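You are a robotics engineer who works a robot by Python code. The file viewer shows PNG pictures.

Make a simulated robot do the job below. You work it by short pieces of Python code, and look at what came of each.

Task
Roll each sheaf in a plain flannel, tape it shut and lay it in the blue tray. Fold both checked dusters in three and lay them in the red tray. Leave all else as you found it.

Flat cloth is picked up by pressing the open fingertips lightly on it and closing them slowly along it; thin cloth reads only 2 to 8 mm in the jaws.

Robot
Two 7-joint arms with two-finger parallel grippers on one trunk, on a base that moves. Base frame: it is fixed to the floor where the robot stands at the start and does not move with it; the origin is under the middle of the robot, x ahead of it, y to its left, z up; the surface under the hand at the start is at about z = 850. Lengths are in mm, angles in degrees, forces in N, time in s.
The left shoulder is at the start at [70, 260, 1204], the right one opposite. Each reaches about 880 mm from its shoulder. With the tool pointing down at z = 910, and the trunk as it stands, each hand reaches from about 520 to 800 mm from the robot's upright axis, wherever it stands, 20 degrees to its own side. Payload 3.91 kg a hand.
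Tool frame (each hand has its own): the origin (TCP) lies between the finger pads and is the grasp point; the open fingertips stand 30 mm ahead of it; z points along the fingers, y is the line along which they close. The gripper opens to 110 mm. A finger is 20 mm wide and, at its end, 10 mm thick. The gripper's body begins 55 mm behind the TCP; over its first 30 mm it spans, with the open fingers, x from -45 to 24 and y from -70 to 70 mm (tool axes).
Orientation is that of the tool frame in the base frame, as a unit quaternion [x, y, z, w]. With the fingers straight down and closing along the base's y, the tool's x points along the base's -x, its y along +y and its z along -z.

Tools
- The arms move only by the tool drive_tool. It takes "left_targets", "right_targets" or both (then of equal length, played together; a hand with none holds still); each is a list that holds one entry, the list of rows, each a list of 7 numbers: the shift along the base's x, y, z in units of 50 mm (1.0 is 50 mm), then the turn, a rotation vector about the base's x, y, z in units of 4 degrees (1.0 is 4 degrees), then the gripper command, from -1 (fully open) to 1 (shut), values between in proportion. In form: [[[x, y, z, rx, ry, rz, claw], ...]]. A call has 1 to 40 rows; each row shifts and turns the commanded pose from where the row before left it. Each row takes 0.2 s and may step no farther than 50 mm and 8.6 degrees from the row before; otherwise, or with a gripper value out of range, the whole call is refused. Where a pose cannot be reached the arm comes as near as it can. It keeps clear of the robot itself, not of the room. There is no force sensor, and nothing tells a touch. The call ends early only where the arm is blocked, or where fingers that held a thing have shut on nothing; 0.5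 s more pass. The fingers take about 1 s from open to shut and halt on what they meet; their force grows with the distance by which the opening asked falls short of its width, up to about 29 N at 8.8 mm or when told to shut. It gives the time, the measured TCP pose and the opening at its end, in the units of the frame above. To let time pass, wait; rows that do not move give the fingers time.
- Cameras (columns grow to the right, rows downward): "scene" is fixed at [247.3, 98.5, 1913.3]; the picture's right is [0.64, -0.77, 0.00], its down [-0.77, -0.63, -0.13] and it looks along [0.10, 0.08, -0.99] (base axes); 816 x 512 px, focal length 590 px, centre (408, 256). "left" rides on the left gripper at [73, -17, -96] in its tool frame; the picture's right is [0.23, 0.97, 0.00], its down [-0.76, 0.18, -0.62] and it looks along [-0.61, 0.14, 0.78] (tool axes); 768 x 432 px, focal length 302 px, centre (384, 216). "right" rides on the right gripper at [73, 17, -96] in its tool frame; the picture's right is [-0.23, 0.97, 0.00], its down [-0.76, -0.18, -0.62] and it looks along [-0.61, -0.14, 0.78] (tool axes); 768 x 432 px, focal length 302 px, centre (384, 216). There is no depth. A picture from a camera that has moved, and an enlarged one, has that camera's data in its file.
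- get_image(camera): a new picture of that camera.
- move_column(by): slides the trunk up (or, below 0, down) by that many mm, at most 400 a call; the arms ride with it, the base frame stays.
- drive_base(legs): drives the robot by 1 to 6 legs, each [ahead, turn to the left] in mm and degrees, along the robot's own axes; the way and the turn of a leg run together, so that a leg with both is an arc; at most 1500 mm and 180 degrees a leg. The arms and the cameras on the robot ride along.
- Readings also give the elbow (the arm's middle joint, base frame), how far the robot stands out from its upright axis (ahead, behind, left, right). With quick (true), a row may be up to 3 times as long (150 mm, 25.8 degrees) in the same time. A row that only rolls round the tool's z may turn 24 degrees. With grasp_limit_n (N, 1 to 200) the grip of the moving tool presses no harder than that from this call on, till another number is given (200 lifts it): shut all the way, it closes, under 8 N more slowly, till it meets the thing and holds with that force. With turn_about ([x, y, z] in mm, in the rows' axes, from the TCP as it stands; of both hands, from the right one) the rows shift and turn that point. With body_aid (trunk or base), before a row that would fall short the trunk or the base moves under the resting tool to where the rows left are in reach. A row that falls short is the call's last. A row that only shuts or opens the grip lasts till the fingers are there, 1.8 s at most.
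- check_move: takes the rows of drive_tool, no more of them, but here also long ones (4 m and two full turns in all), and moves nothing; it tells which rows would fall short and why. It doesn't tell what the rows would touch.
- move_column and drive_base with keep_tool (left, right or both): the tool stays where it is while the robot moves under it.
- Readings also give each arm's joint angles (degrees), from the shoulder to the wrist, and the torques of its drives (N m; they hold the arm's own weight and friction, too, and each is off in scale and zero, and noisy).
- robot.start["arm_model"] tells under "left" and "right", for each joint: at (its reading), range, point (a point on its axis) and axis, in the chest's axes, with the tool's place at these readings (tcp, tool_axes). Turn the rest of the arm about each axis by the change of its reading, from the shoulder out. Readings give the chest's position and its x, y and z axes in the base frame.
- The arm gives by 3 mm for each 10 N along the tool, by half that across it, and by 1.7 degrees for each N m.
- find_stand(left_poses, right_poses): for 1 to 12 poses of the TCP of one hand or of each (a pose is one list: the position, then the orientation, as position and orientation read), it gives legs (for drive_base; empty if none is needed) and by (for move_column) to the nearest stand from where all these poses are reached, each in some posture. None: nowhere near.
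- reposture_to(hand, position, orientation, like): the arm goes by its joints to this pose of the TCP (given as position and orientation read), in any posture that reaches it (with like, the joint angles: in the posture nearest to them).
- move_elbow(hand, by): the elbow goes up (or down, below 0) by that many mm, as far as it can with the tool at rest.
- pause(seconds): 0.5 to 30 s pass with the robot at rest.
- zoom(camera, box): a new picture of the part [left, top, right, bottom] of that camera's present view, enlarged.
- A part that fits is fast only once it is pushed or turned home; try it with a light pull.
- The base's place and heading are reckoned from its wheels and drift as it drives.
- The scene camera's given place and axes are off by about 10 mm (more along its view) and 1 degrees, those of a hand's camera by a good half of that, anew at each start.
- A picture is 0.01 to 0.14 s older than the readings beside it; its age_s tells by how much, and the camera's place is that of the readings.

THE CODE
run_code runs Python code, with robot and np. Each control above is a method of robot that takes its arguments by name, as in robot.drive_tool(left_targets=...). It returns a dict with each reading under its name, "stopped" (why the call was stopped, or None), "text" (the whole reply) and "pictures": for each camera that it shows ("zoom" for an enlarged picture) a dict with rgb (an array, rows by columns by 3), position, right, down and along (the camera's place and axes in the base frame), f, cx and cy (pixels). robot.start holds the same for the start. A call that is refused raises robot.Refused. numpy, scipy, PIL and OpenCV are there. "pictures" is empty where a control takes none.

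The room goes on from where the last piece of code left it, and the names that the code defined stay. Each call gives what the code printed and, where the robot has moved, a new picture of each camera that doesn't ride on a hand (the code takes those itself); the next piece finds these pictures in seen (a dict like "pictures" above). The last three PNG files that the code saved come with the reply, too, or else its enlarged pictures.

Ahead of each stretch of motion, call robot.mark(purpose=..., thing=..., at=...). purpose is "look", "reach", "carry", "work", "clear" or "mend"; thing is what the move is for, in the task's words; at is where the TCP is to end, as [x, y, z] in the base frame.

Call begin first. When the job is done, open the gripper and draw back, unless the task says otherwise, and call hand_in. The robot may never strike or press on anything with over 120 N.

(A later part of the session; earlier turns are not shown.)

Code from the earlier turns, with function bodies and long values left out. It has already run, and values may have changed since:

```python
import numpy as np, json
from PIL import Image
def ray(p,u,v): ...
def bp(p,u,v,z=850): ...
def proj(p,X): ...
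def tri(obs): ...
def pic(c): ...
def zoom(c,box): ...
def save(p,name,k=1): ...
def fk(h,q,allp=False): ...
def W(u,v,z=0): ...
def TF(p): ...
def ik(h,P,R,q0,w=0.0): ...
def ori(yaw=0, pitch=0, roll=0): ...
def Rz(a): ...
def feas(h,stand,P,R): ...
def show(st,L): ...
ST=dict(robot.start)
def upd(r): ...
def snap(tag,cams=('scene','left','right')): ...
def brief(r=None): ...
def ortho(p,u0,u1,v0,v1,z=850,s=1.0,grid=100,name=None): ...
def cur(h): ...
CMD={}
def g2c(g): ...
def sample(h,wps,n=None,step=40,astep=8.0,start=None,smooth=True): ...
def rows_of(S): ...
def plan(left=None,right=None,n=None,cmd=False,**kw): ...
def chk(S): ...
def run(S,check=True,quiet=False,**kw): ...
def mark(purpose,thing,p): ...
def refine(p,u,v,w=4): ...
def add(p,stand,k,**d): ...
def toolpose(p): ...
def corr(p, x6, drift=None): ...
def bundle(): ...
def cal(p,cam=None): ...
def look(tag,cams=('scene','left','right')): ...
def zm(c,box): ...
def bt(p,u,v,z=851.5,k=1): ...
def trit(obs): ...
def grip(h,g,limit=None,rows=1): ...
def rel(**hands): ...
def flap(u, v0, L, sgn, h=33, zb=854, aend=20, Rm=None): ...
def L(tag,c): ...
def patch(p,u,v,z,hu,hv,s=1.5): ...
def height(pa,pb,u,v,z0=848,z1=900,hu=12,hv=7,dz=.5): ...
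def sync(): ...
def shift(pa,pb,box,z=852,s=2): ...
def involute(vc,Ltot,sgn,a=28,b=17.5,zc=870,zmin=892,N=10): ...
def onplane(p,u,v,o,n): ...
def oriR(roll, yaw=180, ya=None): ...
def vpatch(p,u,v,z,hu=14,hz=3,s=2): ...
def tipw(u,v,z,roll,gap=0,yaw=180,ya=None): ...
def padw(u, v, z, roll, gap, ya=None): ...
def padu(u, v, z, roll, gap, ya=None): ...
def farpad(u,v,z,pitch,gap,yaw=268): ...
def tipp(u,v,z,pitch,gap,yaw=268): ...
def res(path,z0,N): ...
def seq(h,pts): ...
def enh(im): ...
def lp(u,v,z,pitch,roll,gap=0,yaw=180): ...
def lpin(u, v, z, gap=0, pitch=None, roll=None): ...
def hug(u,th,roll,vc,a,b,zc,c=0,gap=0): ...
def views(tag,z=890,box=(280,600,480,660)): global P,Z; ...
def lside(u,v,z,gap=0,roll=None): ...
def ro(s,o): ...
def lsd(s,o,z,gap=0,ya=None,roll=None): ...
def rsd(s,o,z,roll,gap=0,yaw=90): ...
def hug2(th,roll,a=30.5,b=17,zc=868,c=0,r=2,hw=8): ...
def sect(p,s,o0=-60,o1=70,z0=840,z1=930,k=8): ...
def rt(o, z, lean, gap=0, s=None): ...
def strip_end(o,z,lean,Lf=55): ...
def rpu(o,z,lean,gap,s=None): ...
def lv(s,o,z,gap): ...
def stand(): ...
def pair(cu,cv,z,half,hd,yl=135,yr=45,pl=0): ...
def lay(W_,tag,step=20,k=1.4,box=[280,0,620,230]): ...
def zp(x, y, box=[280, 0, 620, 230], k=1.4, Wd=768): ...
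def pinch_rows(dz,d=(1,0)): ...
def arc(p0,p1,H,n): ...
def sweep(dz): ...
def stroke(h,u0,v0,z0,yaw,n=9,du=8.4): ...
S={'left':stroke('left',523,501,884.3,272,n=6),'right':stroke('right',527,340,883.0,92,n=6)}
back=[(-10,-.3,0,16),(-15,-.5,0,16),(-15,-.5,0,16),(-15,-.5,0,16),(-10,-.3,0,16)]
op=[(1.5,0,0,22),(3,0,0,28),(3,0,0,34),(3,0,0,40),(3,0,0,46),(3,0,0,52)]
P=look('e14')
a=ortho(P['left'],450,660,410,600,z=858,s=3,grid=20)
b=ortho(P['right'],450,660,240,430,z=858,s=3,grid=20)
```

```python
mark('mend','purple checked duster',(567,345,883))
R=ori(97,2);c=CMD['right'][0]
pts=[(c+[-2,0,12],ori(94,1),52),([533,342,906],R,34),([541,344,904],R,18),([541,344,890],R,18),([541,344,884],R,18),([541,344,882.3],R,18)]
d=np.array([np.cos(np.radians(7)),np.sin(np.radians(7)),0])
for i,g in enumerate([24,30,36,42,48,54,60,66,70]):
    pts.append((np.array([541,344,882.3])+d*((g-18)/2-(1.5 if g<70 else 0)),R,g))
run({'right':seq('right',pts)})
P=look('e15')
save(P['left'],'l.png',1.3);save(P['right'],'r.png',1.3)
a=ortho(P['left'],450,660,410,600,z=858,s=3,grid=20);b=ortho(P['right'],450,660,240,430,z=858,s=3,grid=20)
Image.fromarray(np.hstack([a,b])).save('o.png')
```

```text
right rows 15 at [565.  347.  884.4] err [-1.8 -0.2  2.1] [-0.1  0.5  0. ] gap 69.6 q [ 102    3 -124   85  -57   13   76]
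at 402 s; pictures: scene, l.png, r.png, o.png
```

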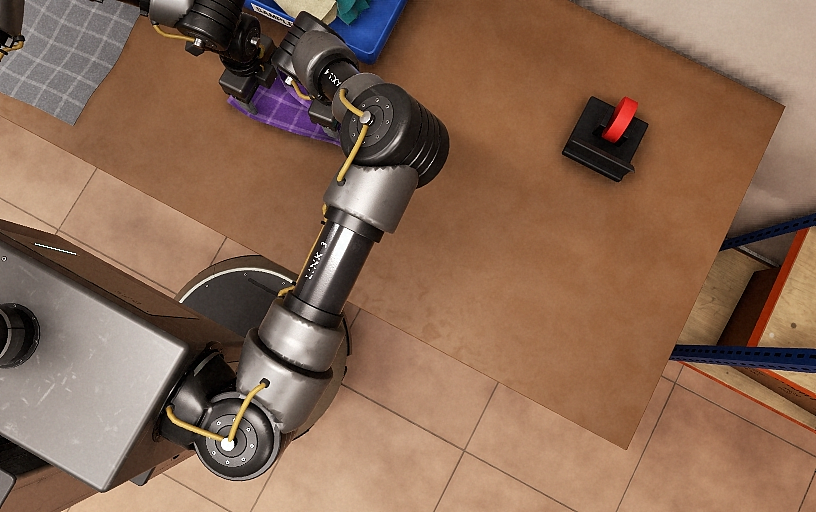

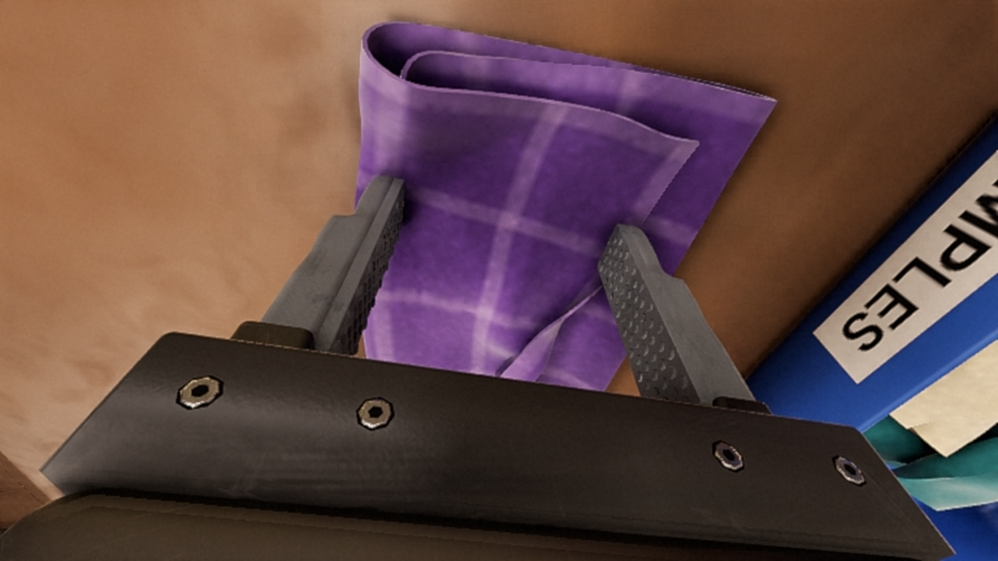

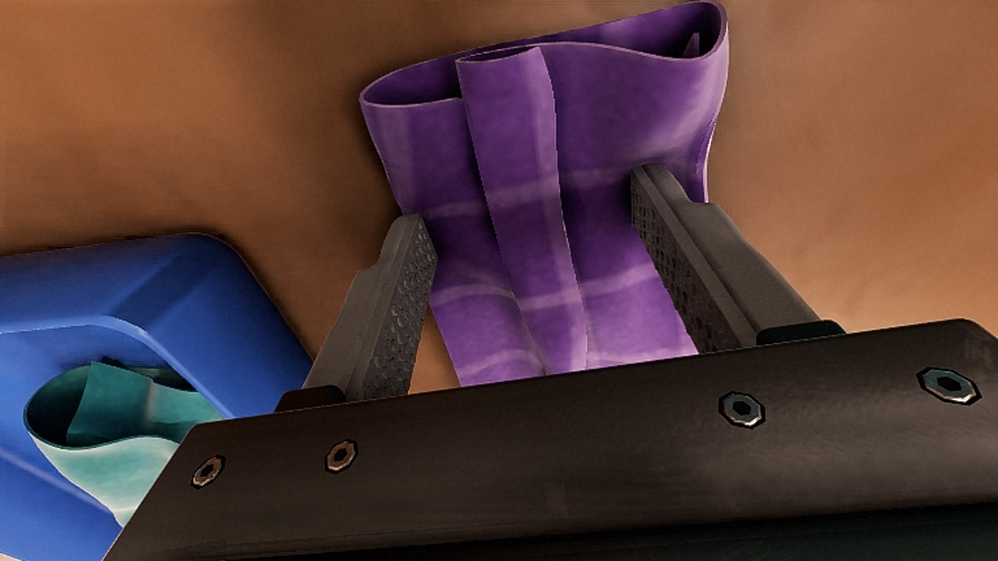

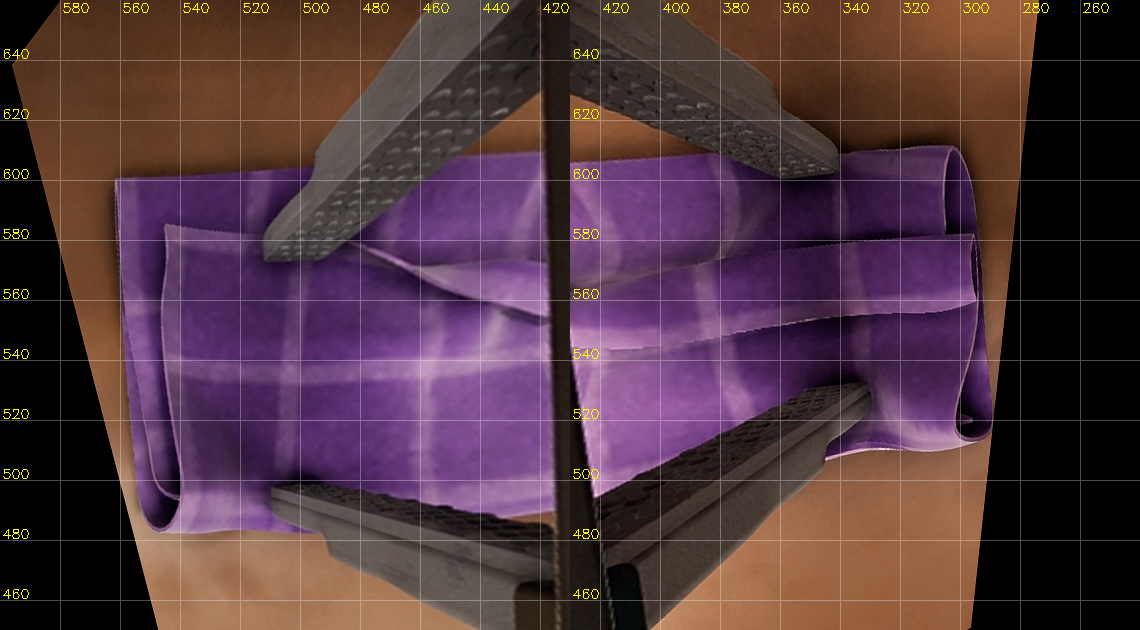

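```python
mark('mend','purple checked duster',(533,348,900))
R=ori(97,0);c=CMD['right'][0]
pts=[(c+[0,0,14],ori(97,1),70),([555,347,908],R,48),([543,347,908],R,24),([534,347,903],R,3)]
run({'right':seq('right',pts)})
P=look('e16',('right',))
save(P['right'],'r.png',1.3)
ortho(P['right'],470,640,260,430,z=860,s=4,grid=20,name='o.png');
```

```text
right rows 4 at [533.3 347.1 903.9] err [-0.7  0.1  0.9] [-0.  -0.2  0.1] gap 3.4 q [ 104    6 -121   93  -60   12   81]
at 403 s; pictures: scene, r.png, o.png
```

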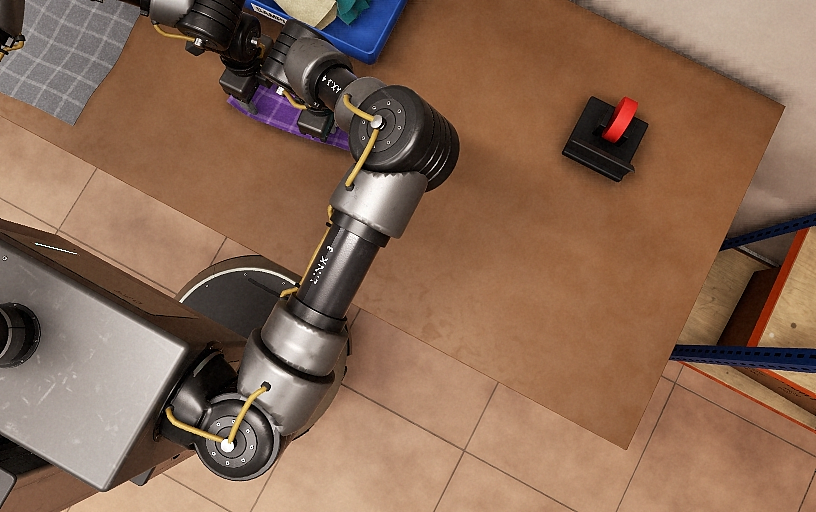

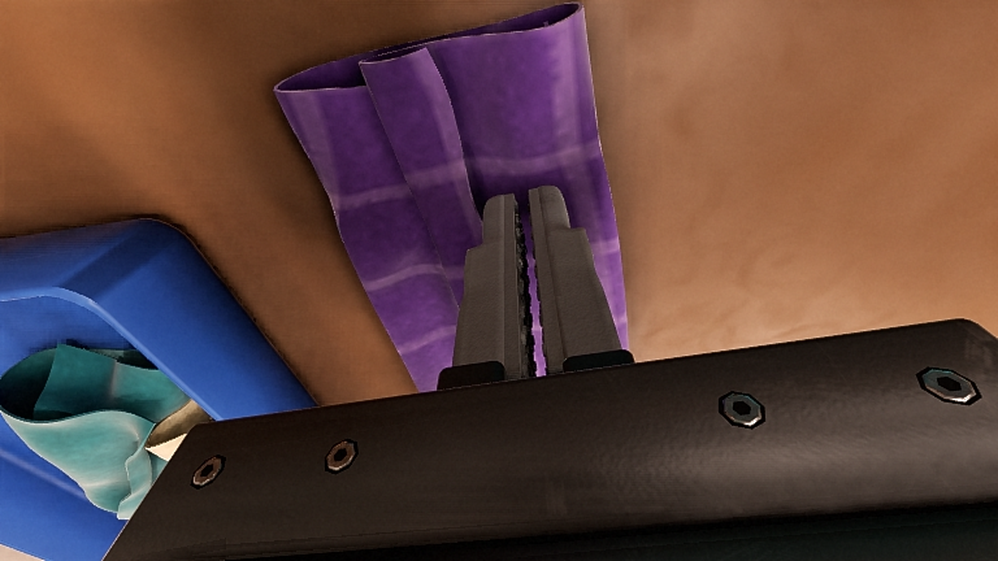

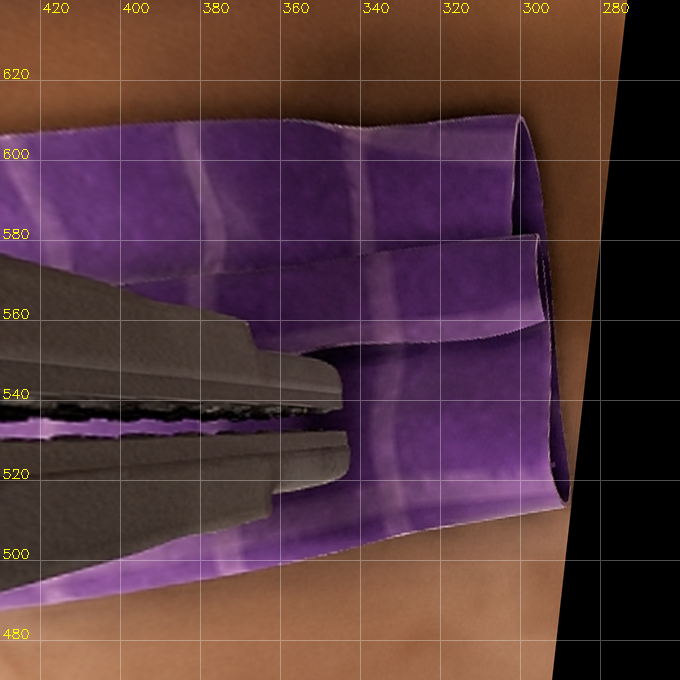

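```python
mark('mend','purple checked duster',(560,350,883))
R=ori(98,0);p0=np.array([531,346,882.0]);d=np.array([np.cos(np.radians(8)),np.sin(np.radians(8)),0])
pts=[(p0+[0,0,8],R,3),(p0+[0,0,2],R,3),(p0,R,3)]
for g in [9,15,21,27,33,39,45,51,57,62]:
    pts.append((p0+d*((g-3)/2-(1.5 if g<62 else 0)),R,g))
run({'right':seq('right',pts)})
P=look('e17')
save(P['left'],'l.png',1.3);save(P['right'],'r.png',1.3)
a=ortho(P['left'],450,660,410,600,z=858,s=3,grid=20);b=ortho(P['right'],450,660,240,430,z=858,s=3,grid=20)
Image.fromarray(np.hstack([a,b])).save('o.png')
```

```text
right rows 13 at [559.2 349.6 883.3] err [-1.  -0.5  1.3] [0. 0. 0.] gap 62.4 q [ 102    3 -124   85  -57   14   75]
at 406 s; pictures: scene, l.png, r.png, o.png
```

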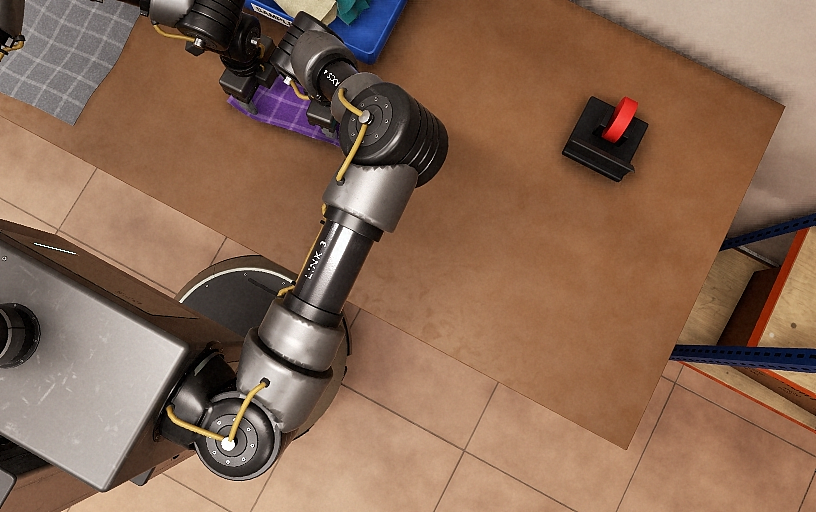

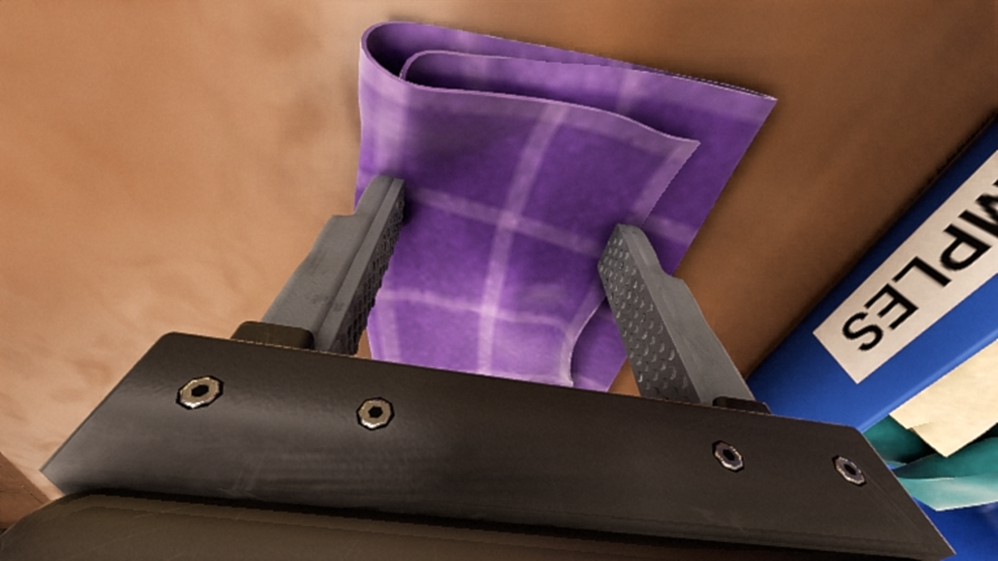

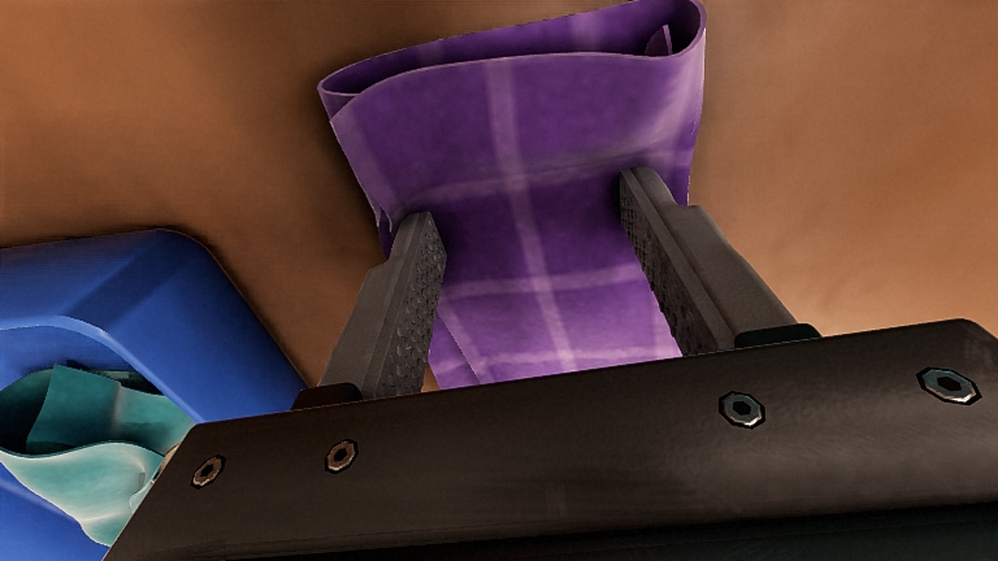

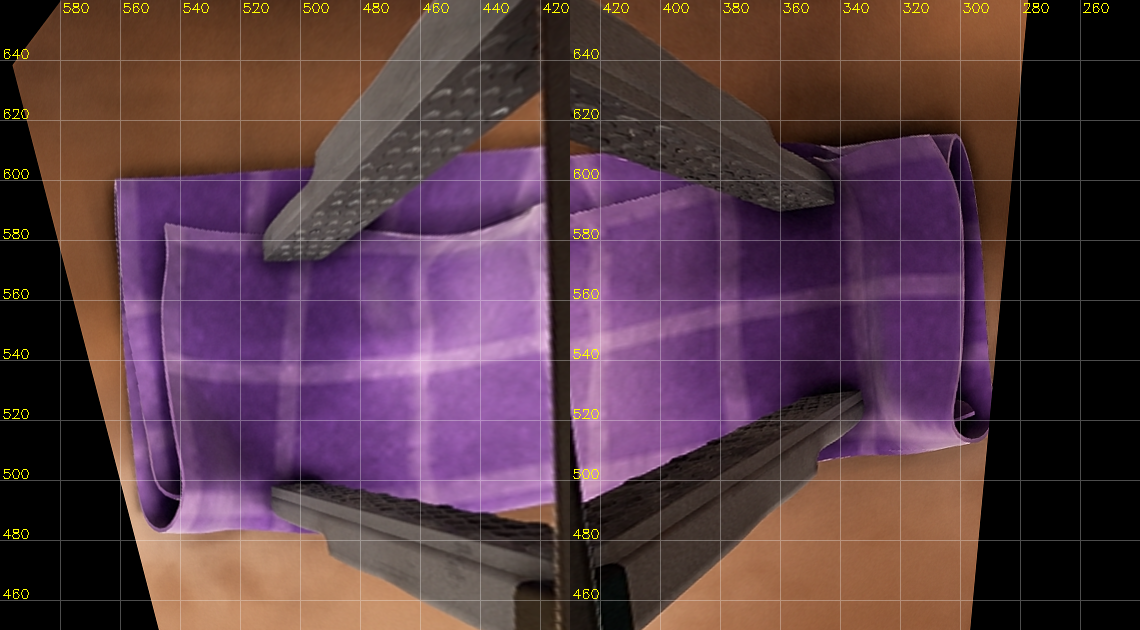

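```python
print({k:v for k,v in ST.items() if 'stand' in k or 'reach' in k or 'out' in k})
print([k for k in ST])
p=L('c1','left');save(dict(p,rgb=p['rgb'][0:380,0:400]),'a.png',2.5)
ortho(p,-300,1000,500,2000,z=851,s=.7,grid=100,name='o.png')
ortho(L('e1','left'),-300,1000,500,2000,z=851,s=.7,grid=100,name='o2.png');
```

```text
{'stands out': [610.0, 280.0, 350.0, 330.0], "left joints allow a turn about the tool's z of": [270.0, -90.0], "right joints allow a turn about the tool's z of": [100.0, -260.0]}
['stopped', 'text', 't', 'left_position', 'left_orientation', 'left_finger_gap', 'left_joint angles', 'left_joint torques', 'left_elbow', 'right_position', 'right_orientation', 'right_finger_gap', 'right_joint angles', 'right_joint torques', 'right_elbow', 'trunk travel left (down, up)', 'robot x, y, heading', 'stands out', 'chest position', 'chest axes', 'pictures', 'arm_model', 'taken', "left joints allow a turn about the tool's z of", "right joints allow a turn about the tool's z of"]
at 406 s; pictures: a.png, o.png, o2.png
```

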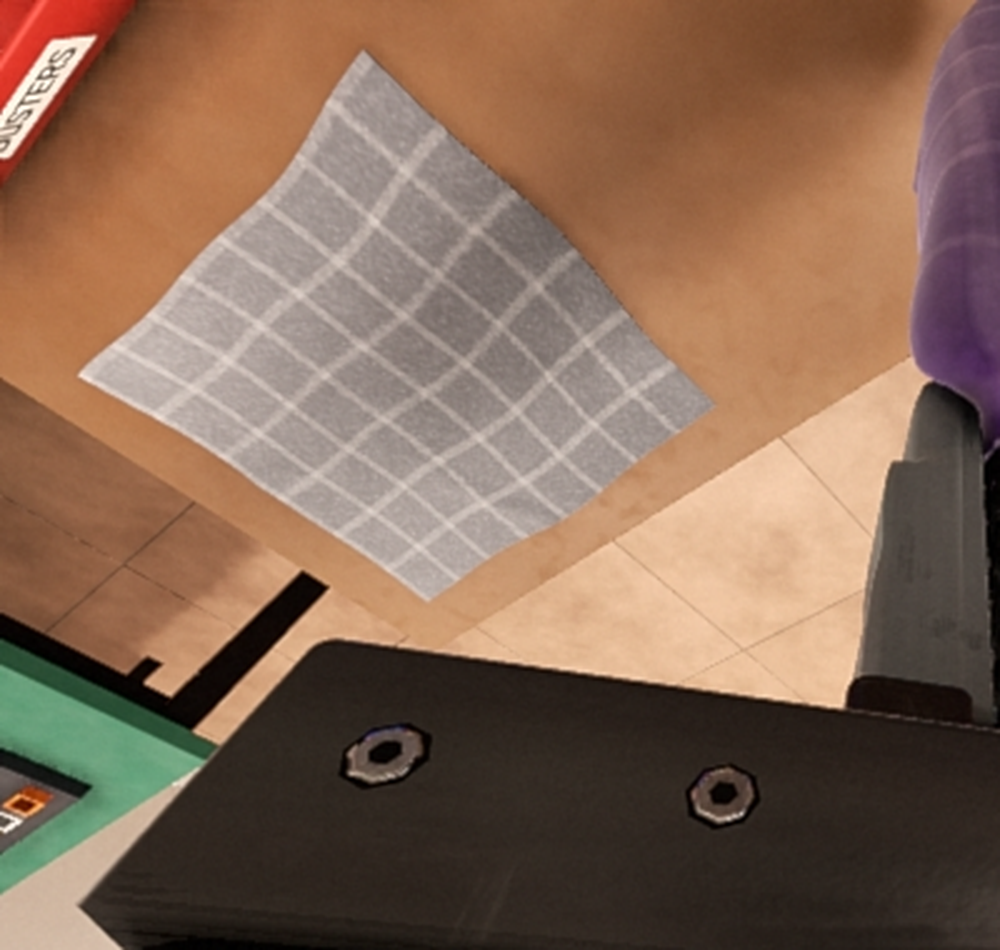

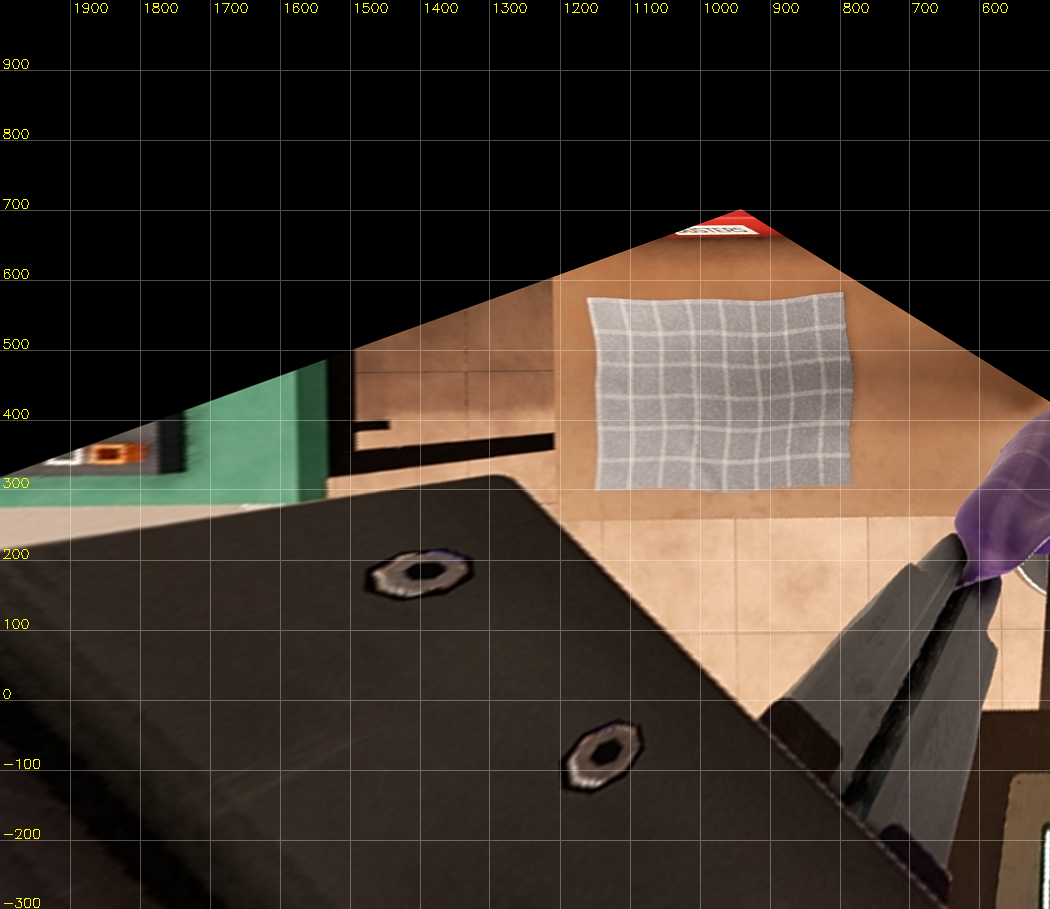

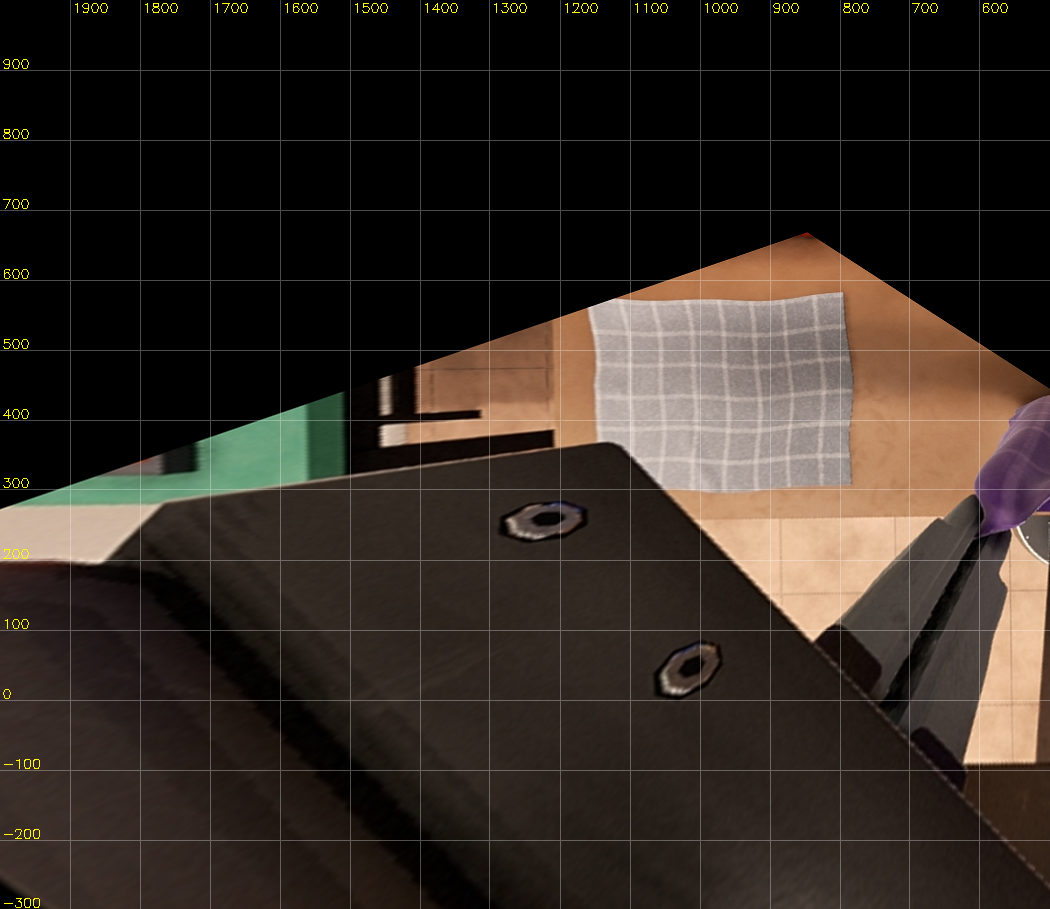

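```python
mark('reach','purple checked duster',(542,505,905))
S={'left':seq('left',[((536,500,900),ori(272),74),((539,503,912),ori(273),60),((541,505,912),ori(274),46)]),
   'right':seq('right',[((560,350,898),ori(98),62),((559,348,912),ori(97),54),((557,346,912),ori(96),46)])}
run(S)
P=look('e18')
save(P['left'],'l.png',1.3);save(P['right'],'r.png',1.3)
a=ortho(P['left'],450,660,410,600,z=858,s=3,grid=20);b=ortho(P['right'],450,660,240,430,z=858,s=3,grid=20)
Image.fromarray(np.hstack([a,b])).save('o.png')
```

```text
left rows 3 at [541.  504.1 912.6] err [-0.  -0.9  0.6] [0.1 0.1 0.2] gap 45.8 q [ 100    9 -113   91  -69   10   85]
right rows 3 at [556.4 345.4 912.8] err [-0.6 -0.6  0.8] [ 0.   0.  -0.3] gap 45.8 q [ 105    5 -122   88  -60   16   78]
at 407 s; pictures: scene, l.png, r.png, o.png
```

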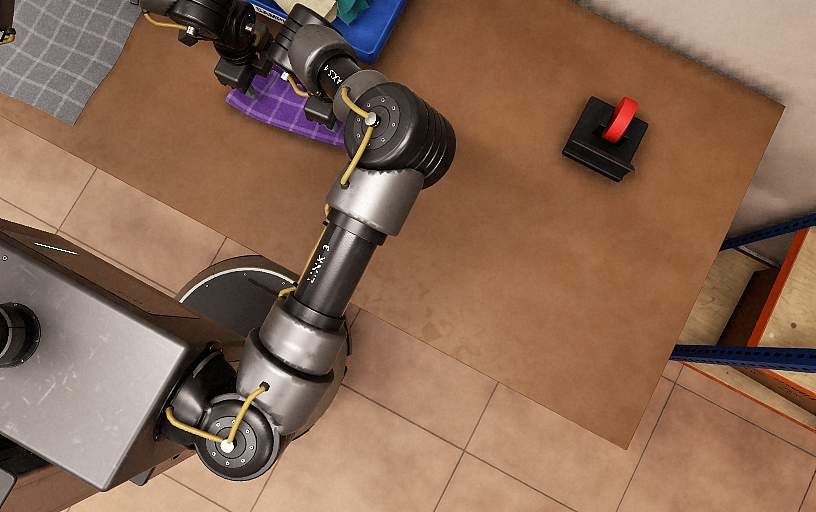

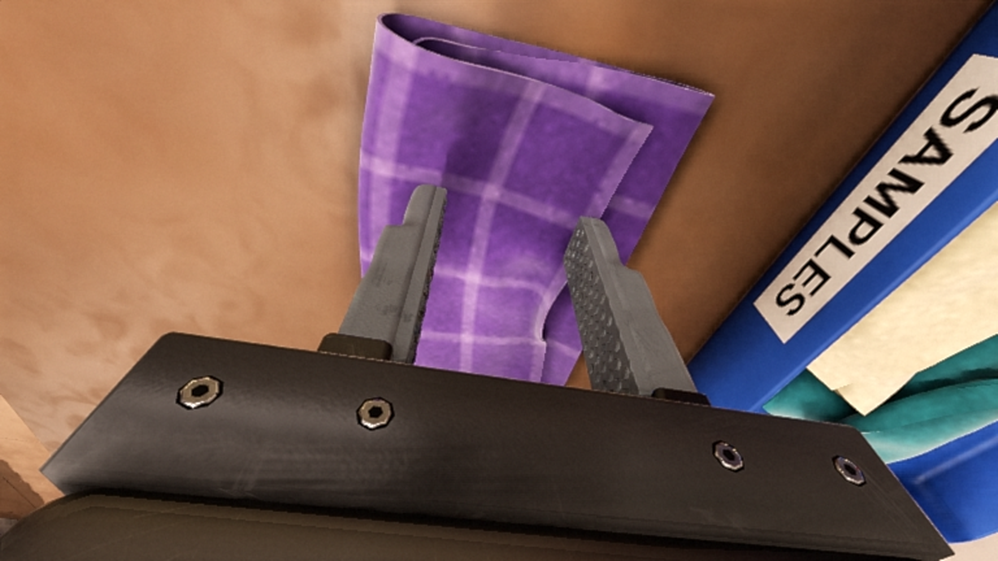

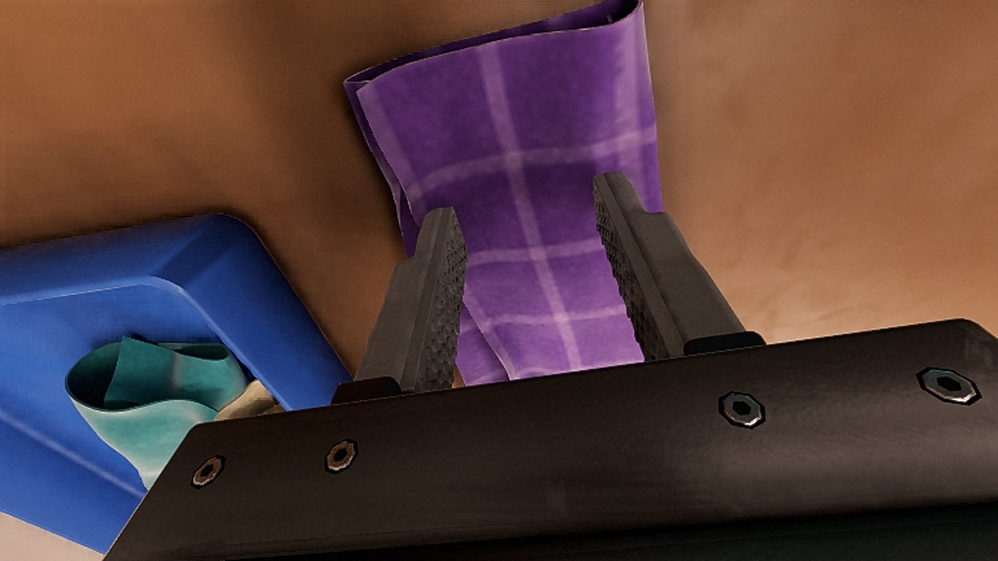

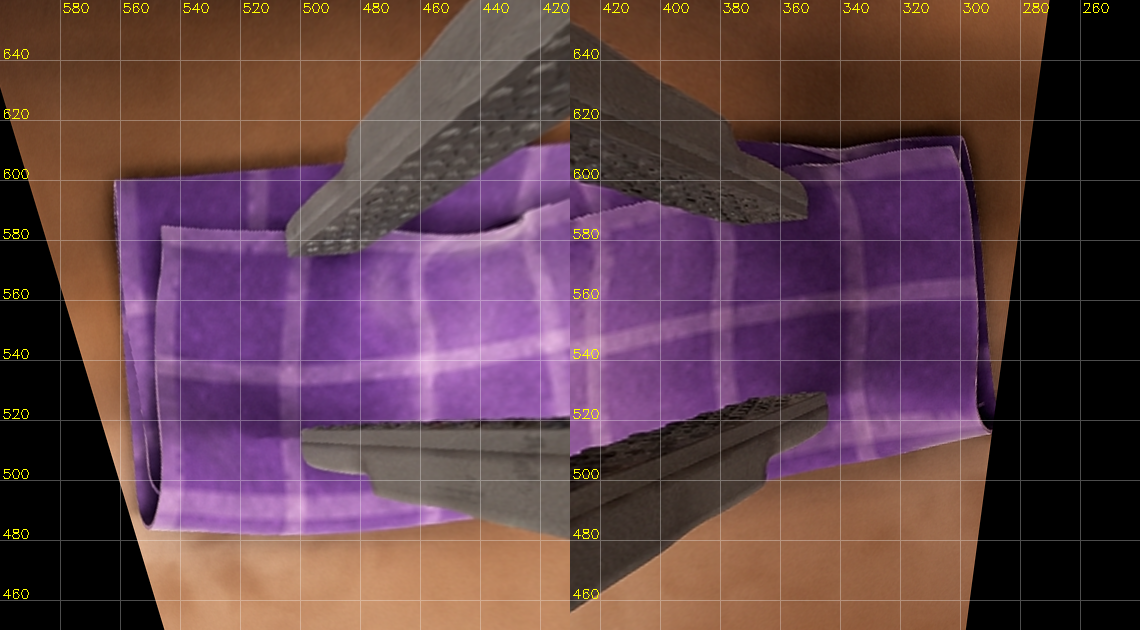

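```python
def gather(z_from,z_to,du):
    d=z_to-z_from
    R=[(du,0,d+10,46),(0,0,-7,46),(0,0,-3,46)]
    for g in [42,38,34,30,25,19,12,6,0]: R.append((0,0.3,0,g))
    R.append((0,0,1,0))
    return R
rel(left=gather(912,882,-3),right=gather(912,880,1))
P=look('e19',('left','right'))
save(P['left'],'l.png',1.3);save(P['right'],'r.png',1.3)
```

```text
left [537.4 506.8 884.1] gap 8.6 tq [16.38, -0.1, 6.7, -1.39, -0.32, -0.09, -0.06]
right [556.5 348.8 883.5] gap 2.9 tq [21.98, 2.36, 5.53, -1.64, -0.2, -0.04, -0.11]
at 423 s; pictures: scene, l.png, r.png
```

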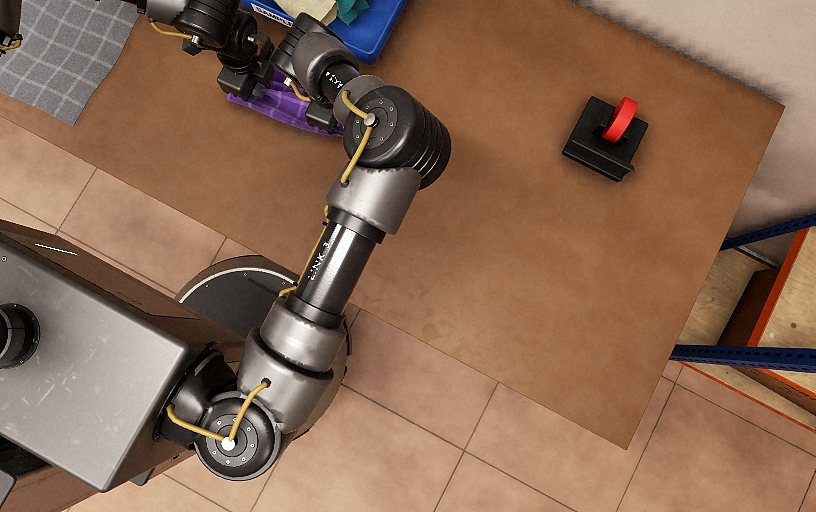

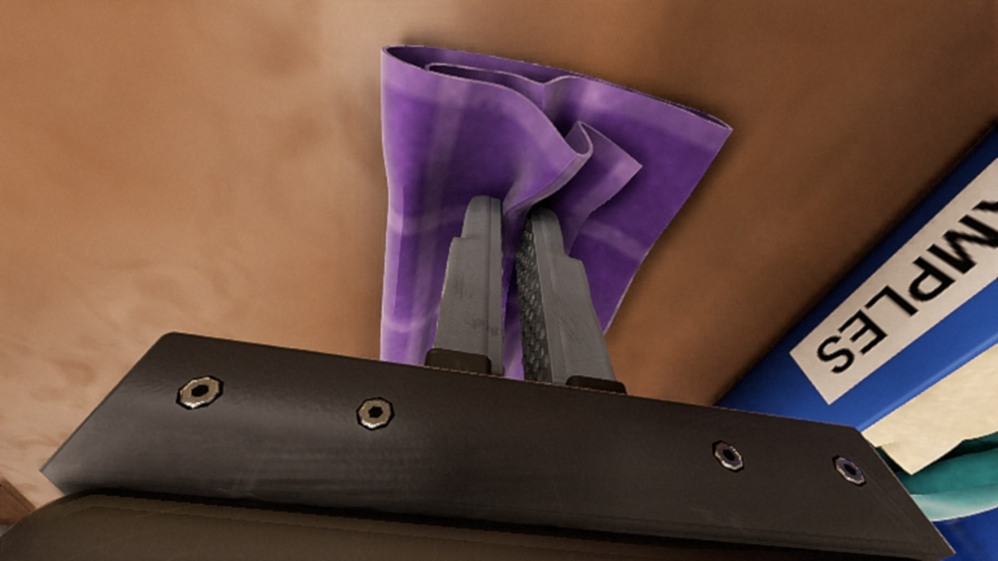

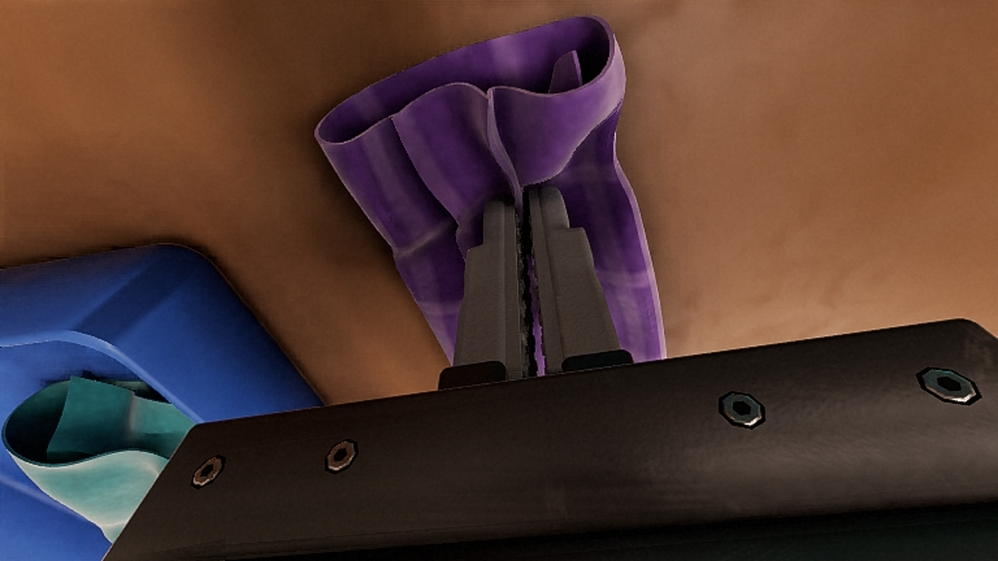

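```python
a=ortho(P['left'],450,660,410,600,z=856,s=3,grid=20);b=ortho(P['right'],450,660,240,430,z=856,s=3,grid=20)
Image.fromarray(np.hstack([a,b])).save('o.png')
z=zm('left',[270,10,590,190]);save(z,'z.png',1.4)
z2=zm('right',[210,0,530,180]);save(z2,'z2.png',1.4)
```

```text
at 423 s; pictures: o.png, z.png, z2.png
```

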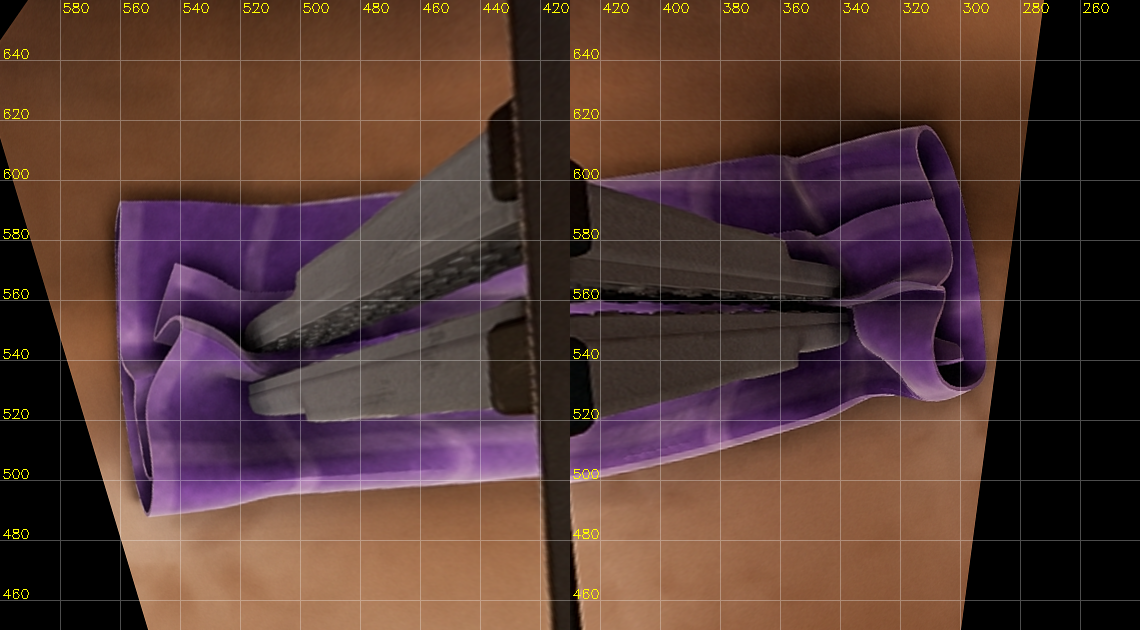

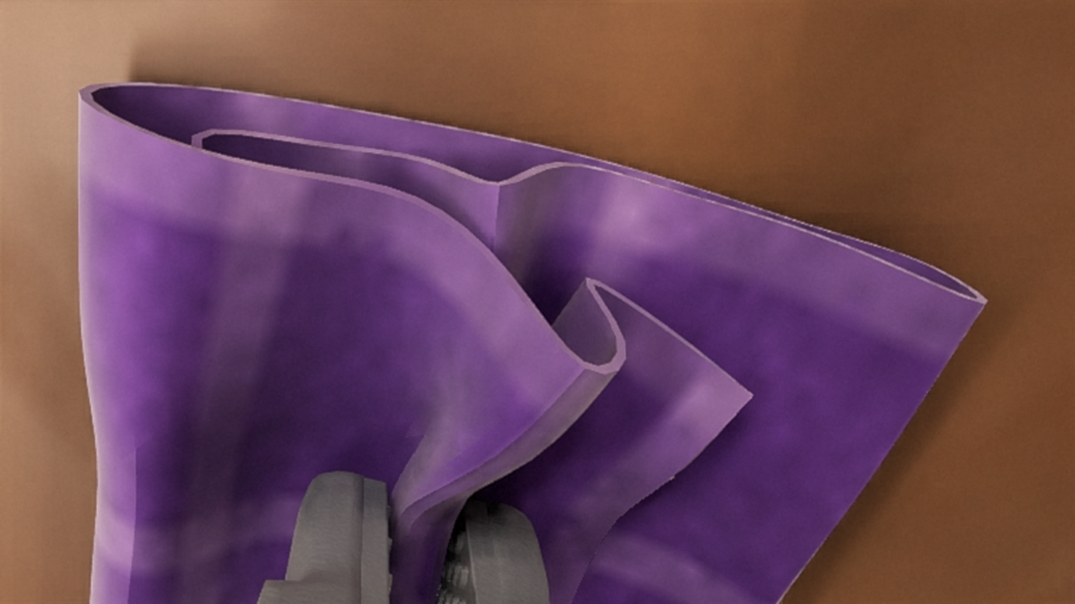

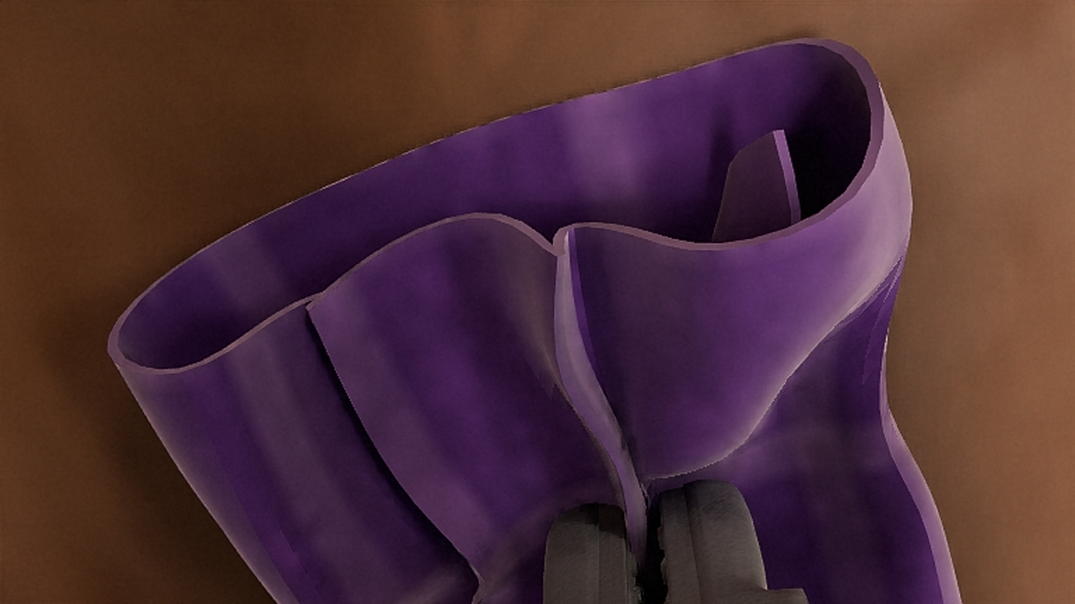

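```python
mark('mend','purple checked duster',(597,350,905))
rel(right=[(-1,0,0,16),(-1,0,0,32),(-1,0,0,48)])
P=look('e20',('right',))
save(P['right'],'r.png',1.3)
ortho(P['right'],470,640,260,430,z=858,s=4,grid=20,name='o.png');
```

```text
right [554.7 348.8 883.3] gap 46.8 tq [21.01, 1.76, 5.86, -1.07, -0.08, 0.13, 0.01]
at 424 s; pictures: scene, r.png, o.png
```

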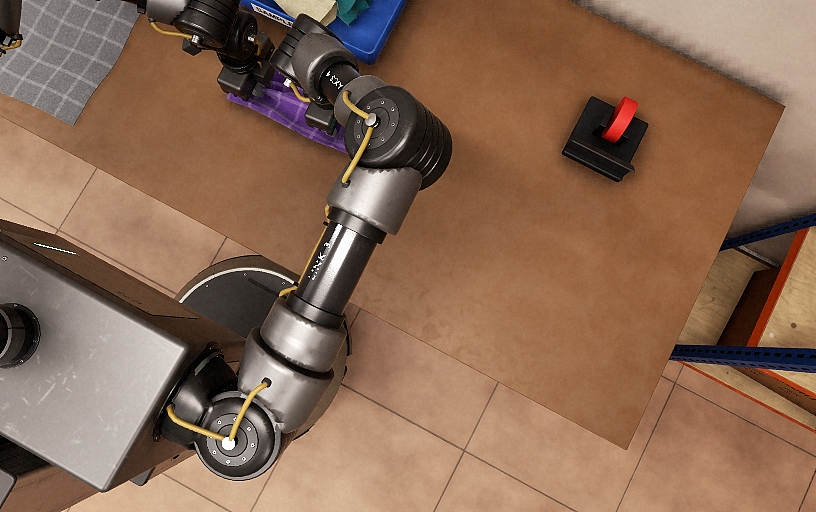

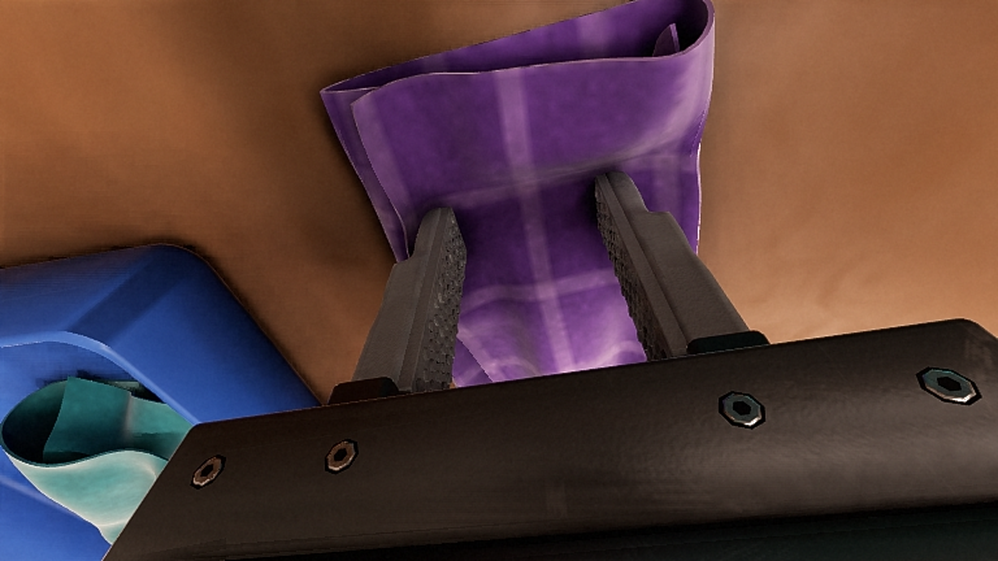

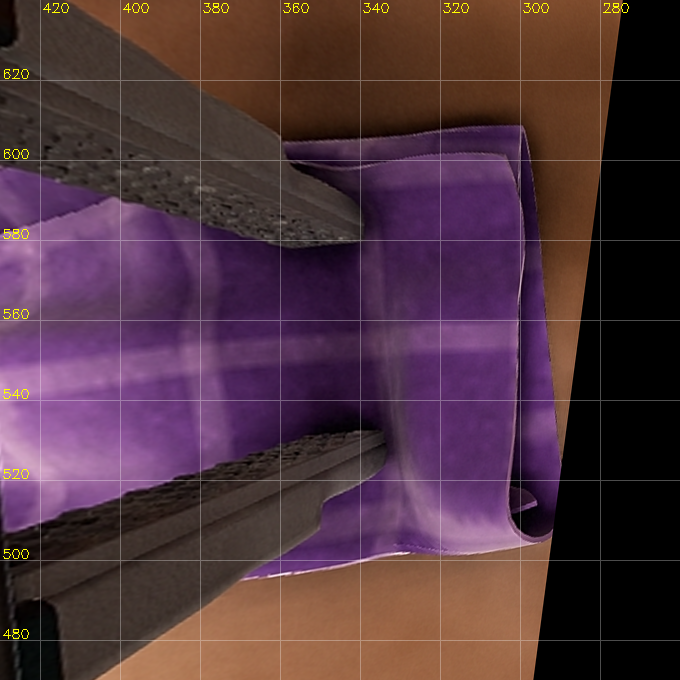

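```python
mark('mend','purple checked duster',(574,343,881))
R=ori(95,-2.5);c=CMD['right'][0];d=np.array([np.cos(np.radians(5)),np.sin(np.radians(5)),0]);p0=np.array([592.5,344,879.6])
pts=[(c+[0,0,14],ori(96),48),([570,347,910],ori(95,-1),44),([590,344,908],R,40),(p0+[0,0,10],R,40),(p0+[0,0,3],R,40),(p0,R,40)]
for g in [35,30,25,20,14,8,0]: pts.append((p0-d*(40-g)*.42,R,g))
pts.append((pts[-1][0]+[0,0,1.5],R,0))
run({'right':seq('right',pts)})
P=look('e21',('right',))
z2=zm('right',[210,0,610,225]);save(z2,'z2.png',1.4)
```

```text
right rows 14 at [574.3 342.1 882.3] err [-1.4 -0.5  1.2] [-0.   0.1  0. ] gap 3.1 q [ 100    3 -124   79  -59   19   73]
at 427 s; pictures: scene, z2.png
```

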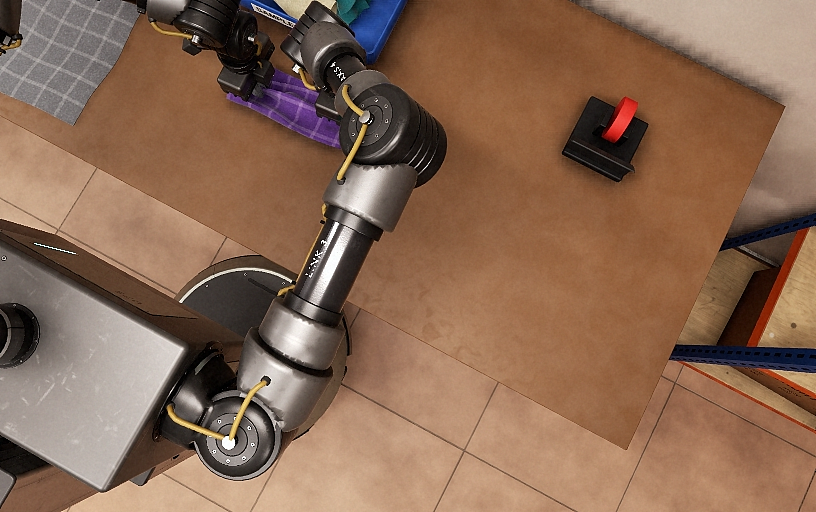

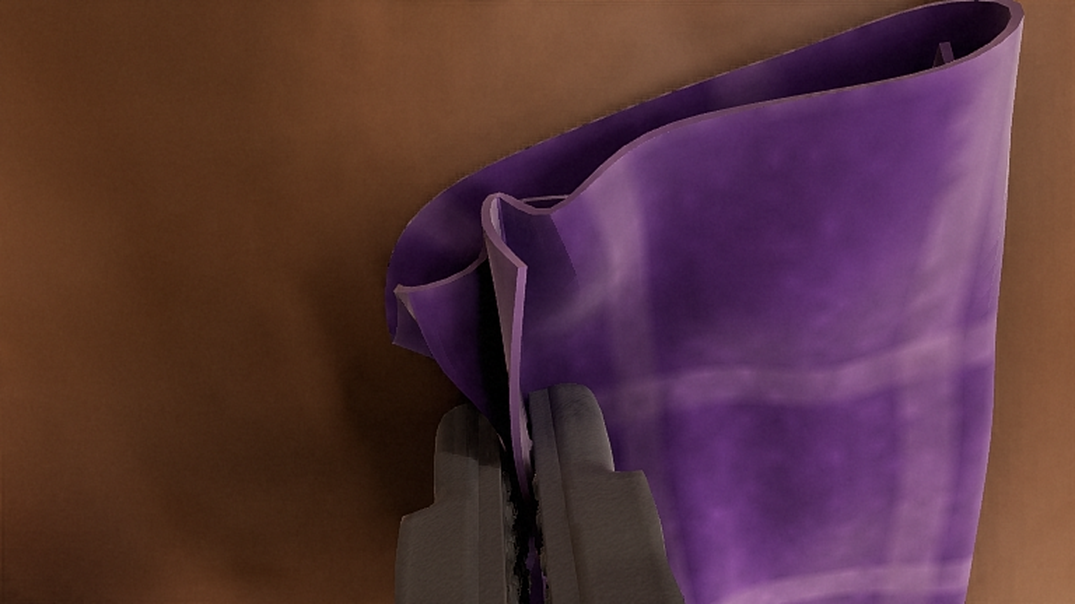

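```python
mark('carry','purple checked duster',(500,425,1000))
cl,cr=CMD['left'][0].copy(),CMD['right'][0].copy();cl[2]=cr[2]=884
C0=(cl+cr)/2;RL0,RR0=ori(274),ori(95)
def hold(c,rot,sq=0):
    Q=Rz(rot);c=np.array(c,float)
    return ((c+Q@(cl-C0)*(1-sq),Q@RL0,0),(c+Q@(cr-C0)*(1-sq),Q@RR0,0))
W_=[hold(C0+[0,0,35],0,.01),hold((535,424,975),-3,.015),hold((490,420,1005),-5,.015)]
run(plan(left=[w[0] for w in W_],right=[w[1] for w in W_],cmd=True,step=22))
P=look('e22')
save(P['left'],'l.png',1.3);save(P['right'],'r.png',1.3)
```

```text
left rows 8 at [ 477.7  502.1 1006. ] err [-0.9 -0.5  1. ] [-0.1 -0.4  0.1] gap 8.4 q [ 113   12 -109  110  -69   16   96]
right rows 8 at [ 500.3  336.6 1005.6] err [-1.2 -0.7  0.6] [-0.  -0.2 -0.2] gap 3.1 q [ 115   10 -113  105  -66   18   94]
at 429 s; pictures: scene, l.png, r.png
```

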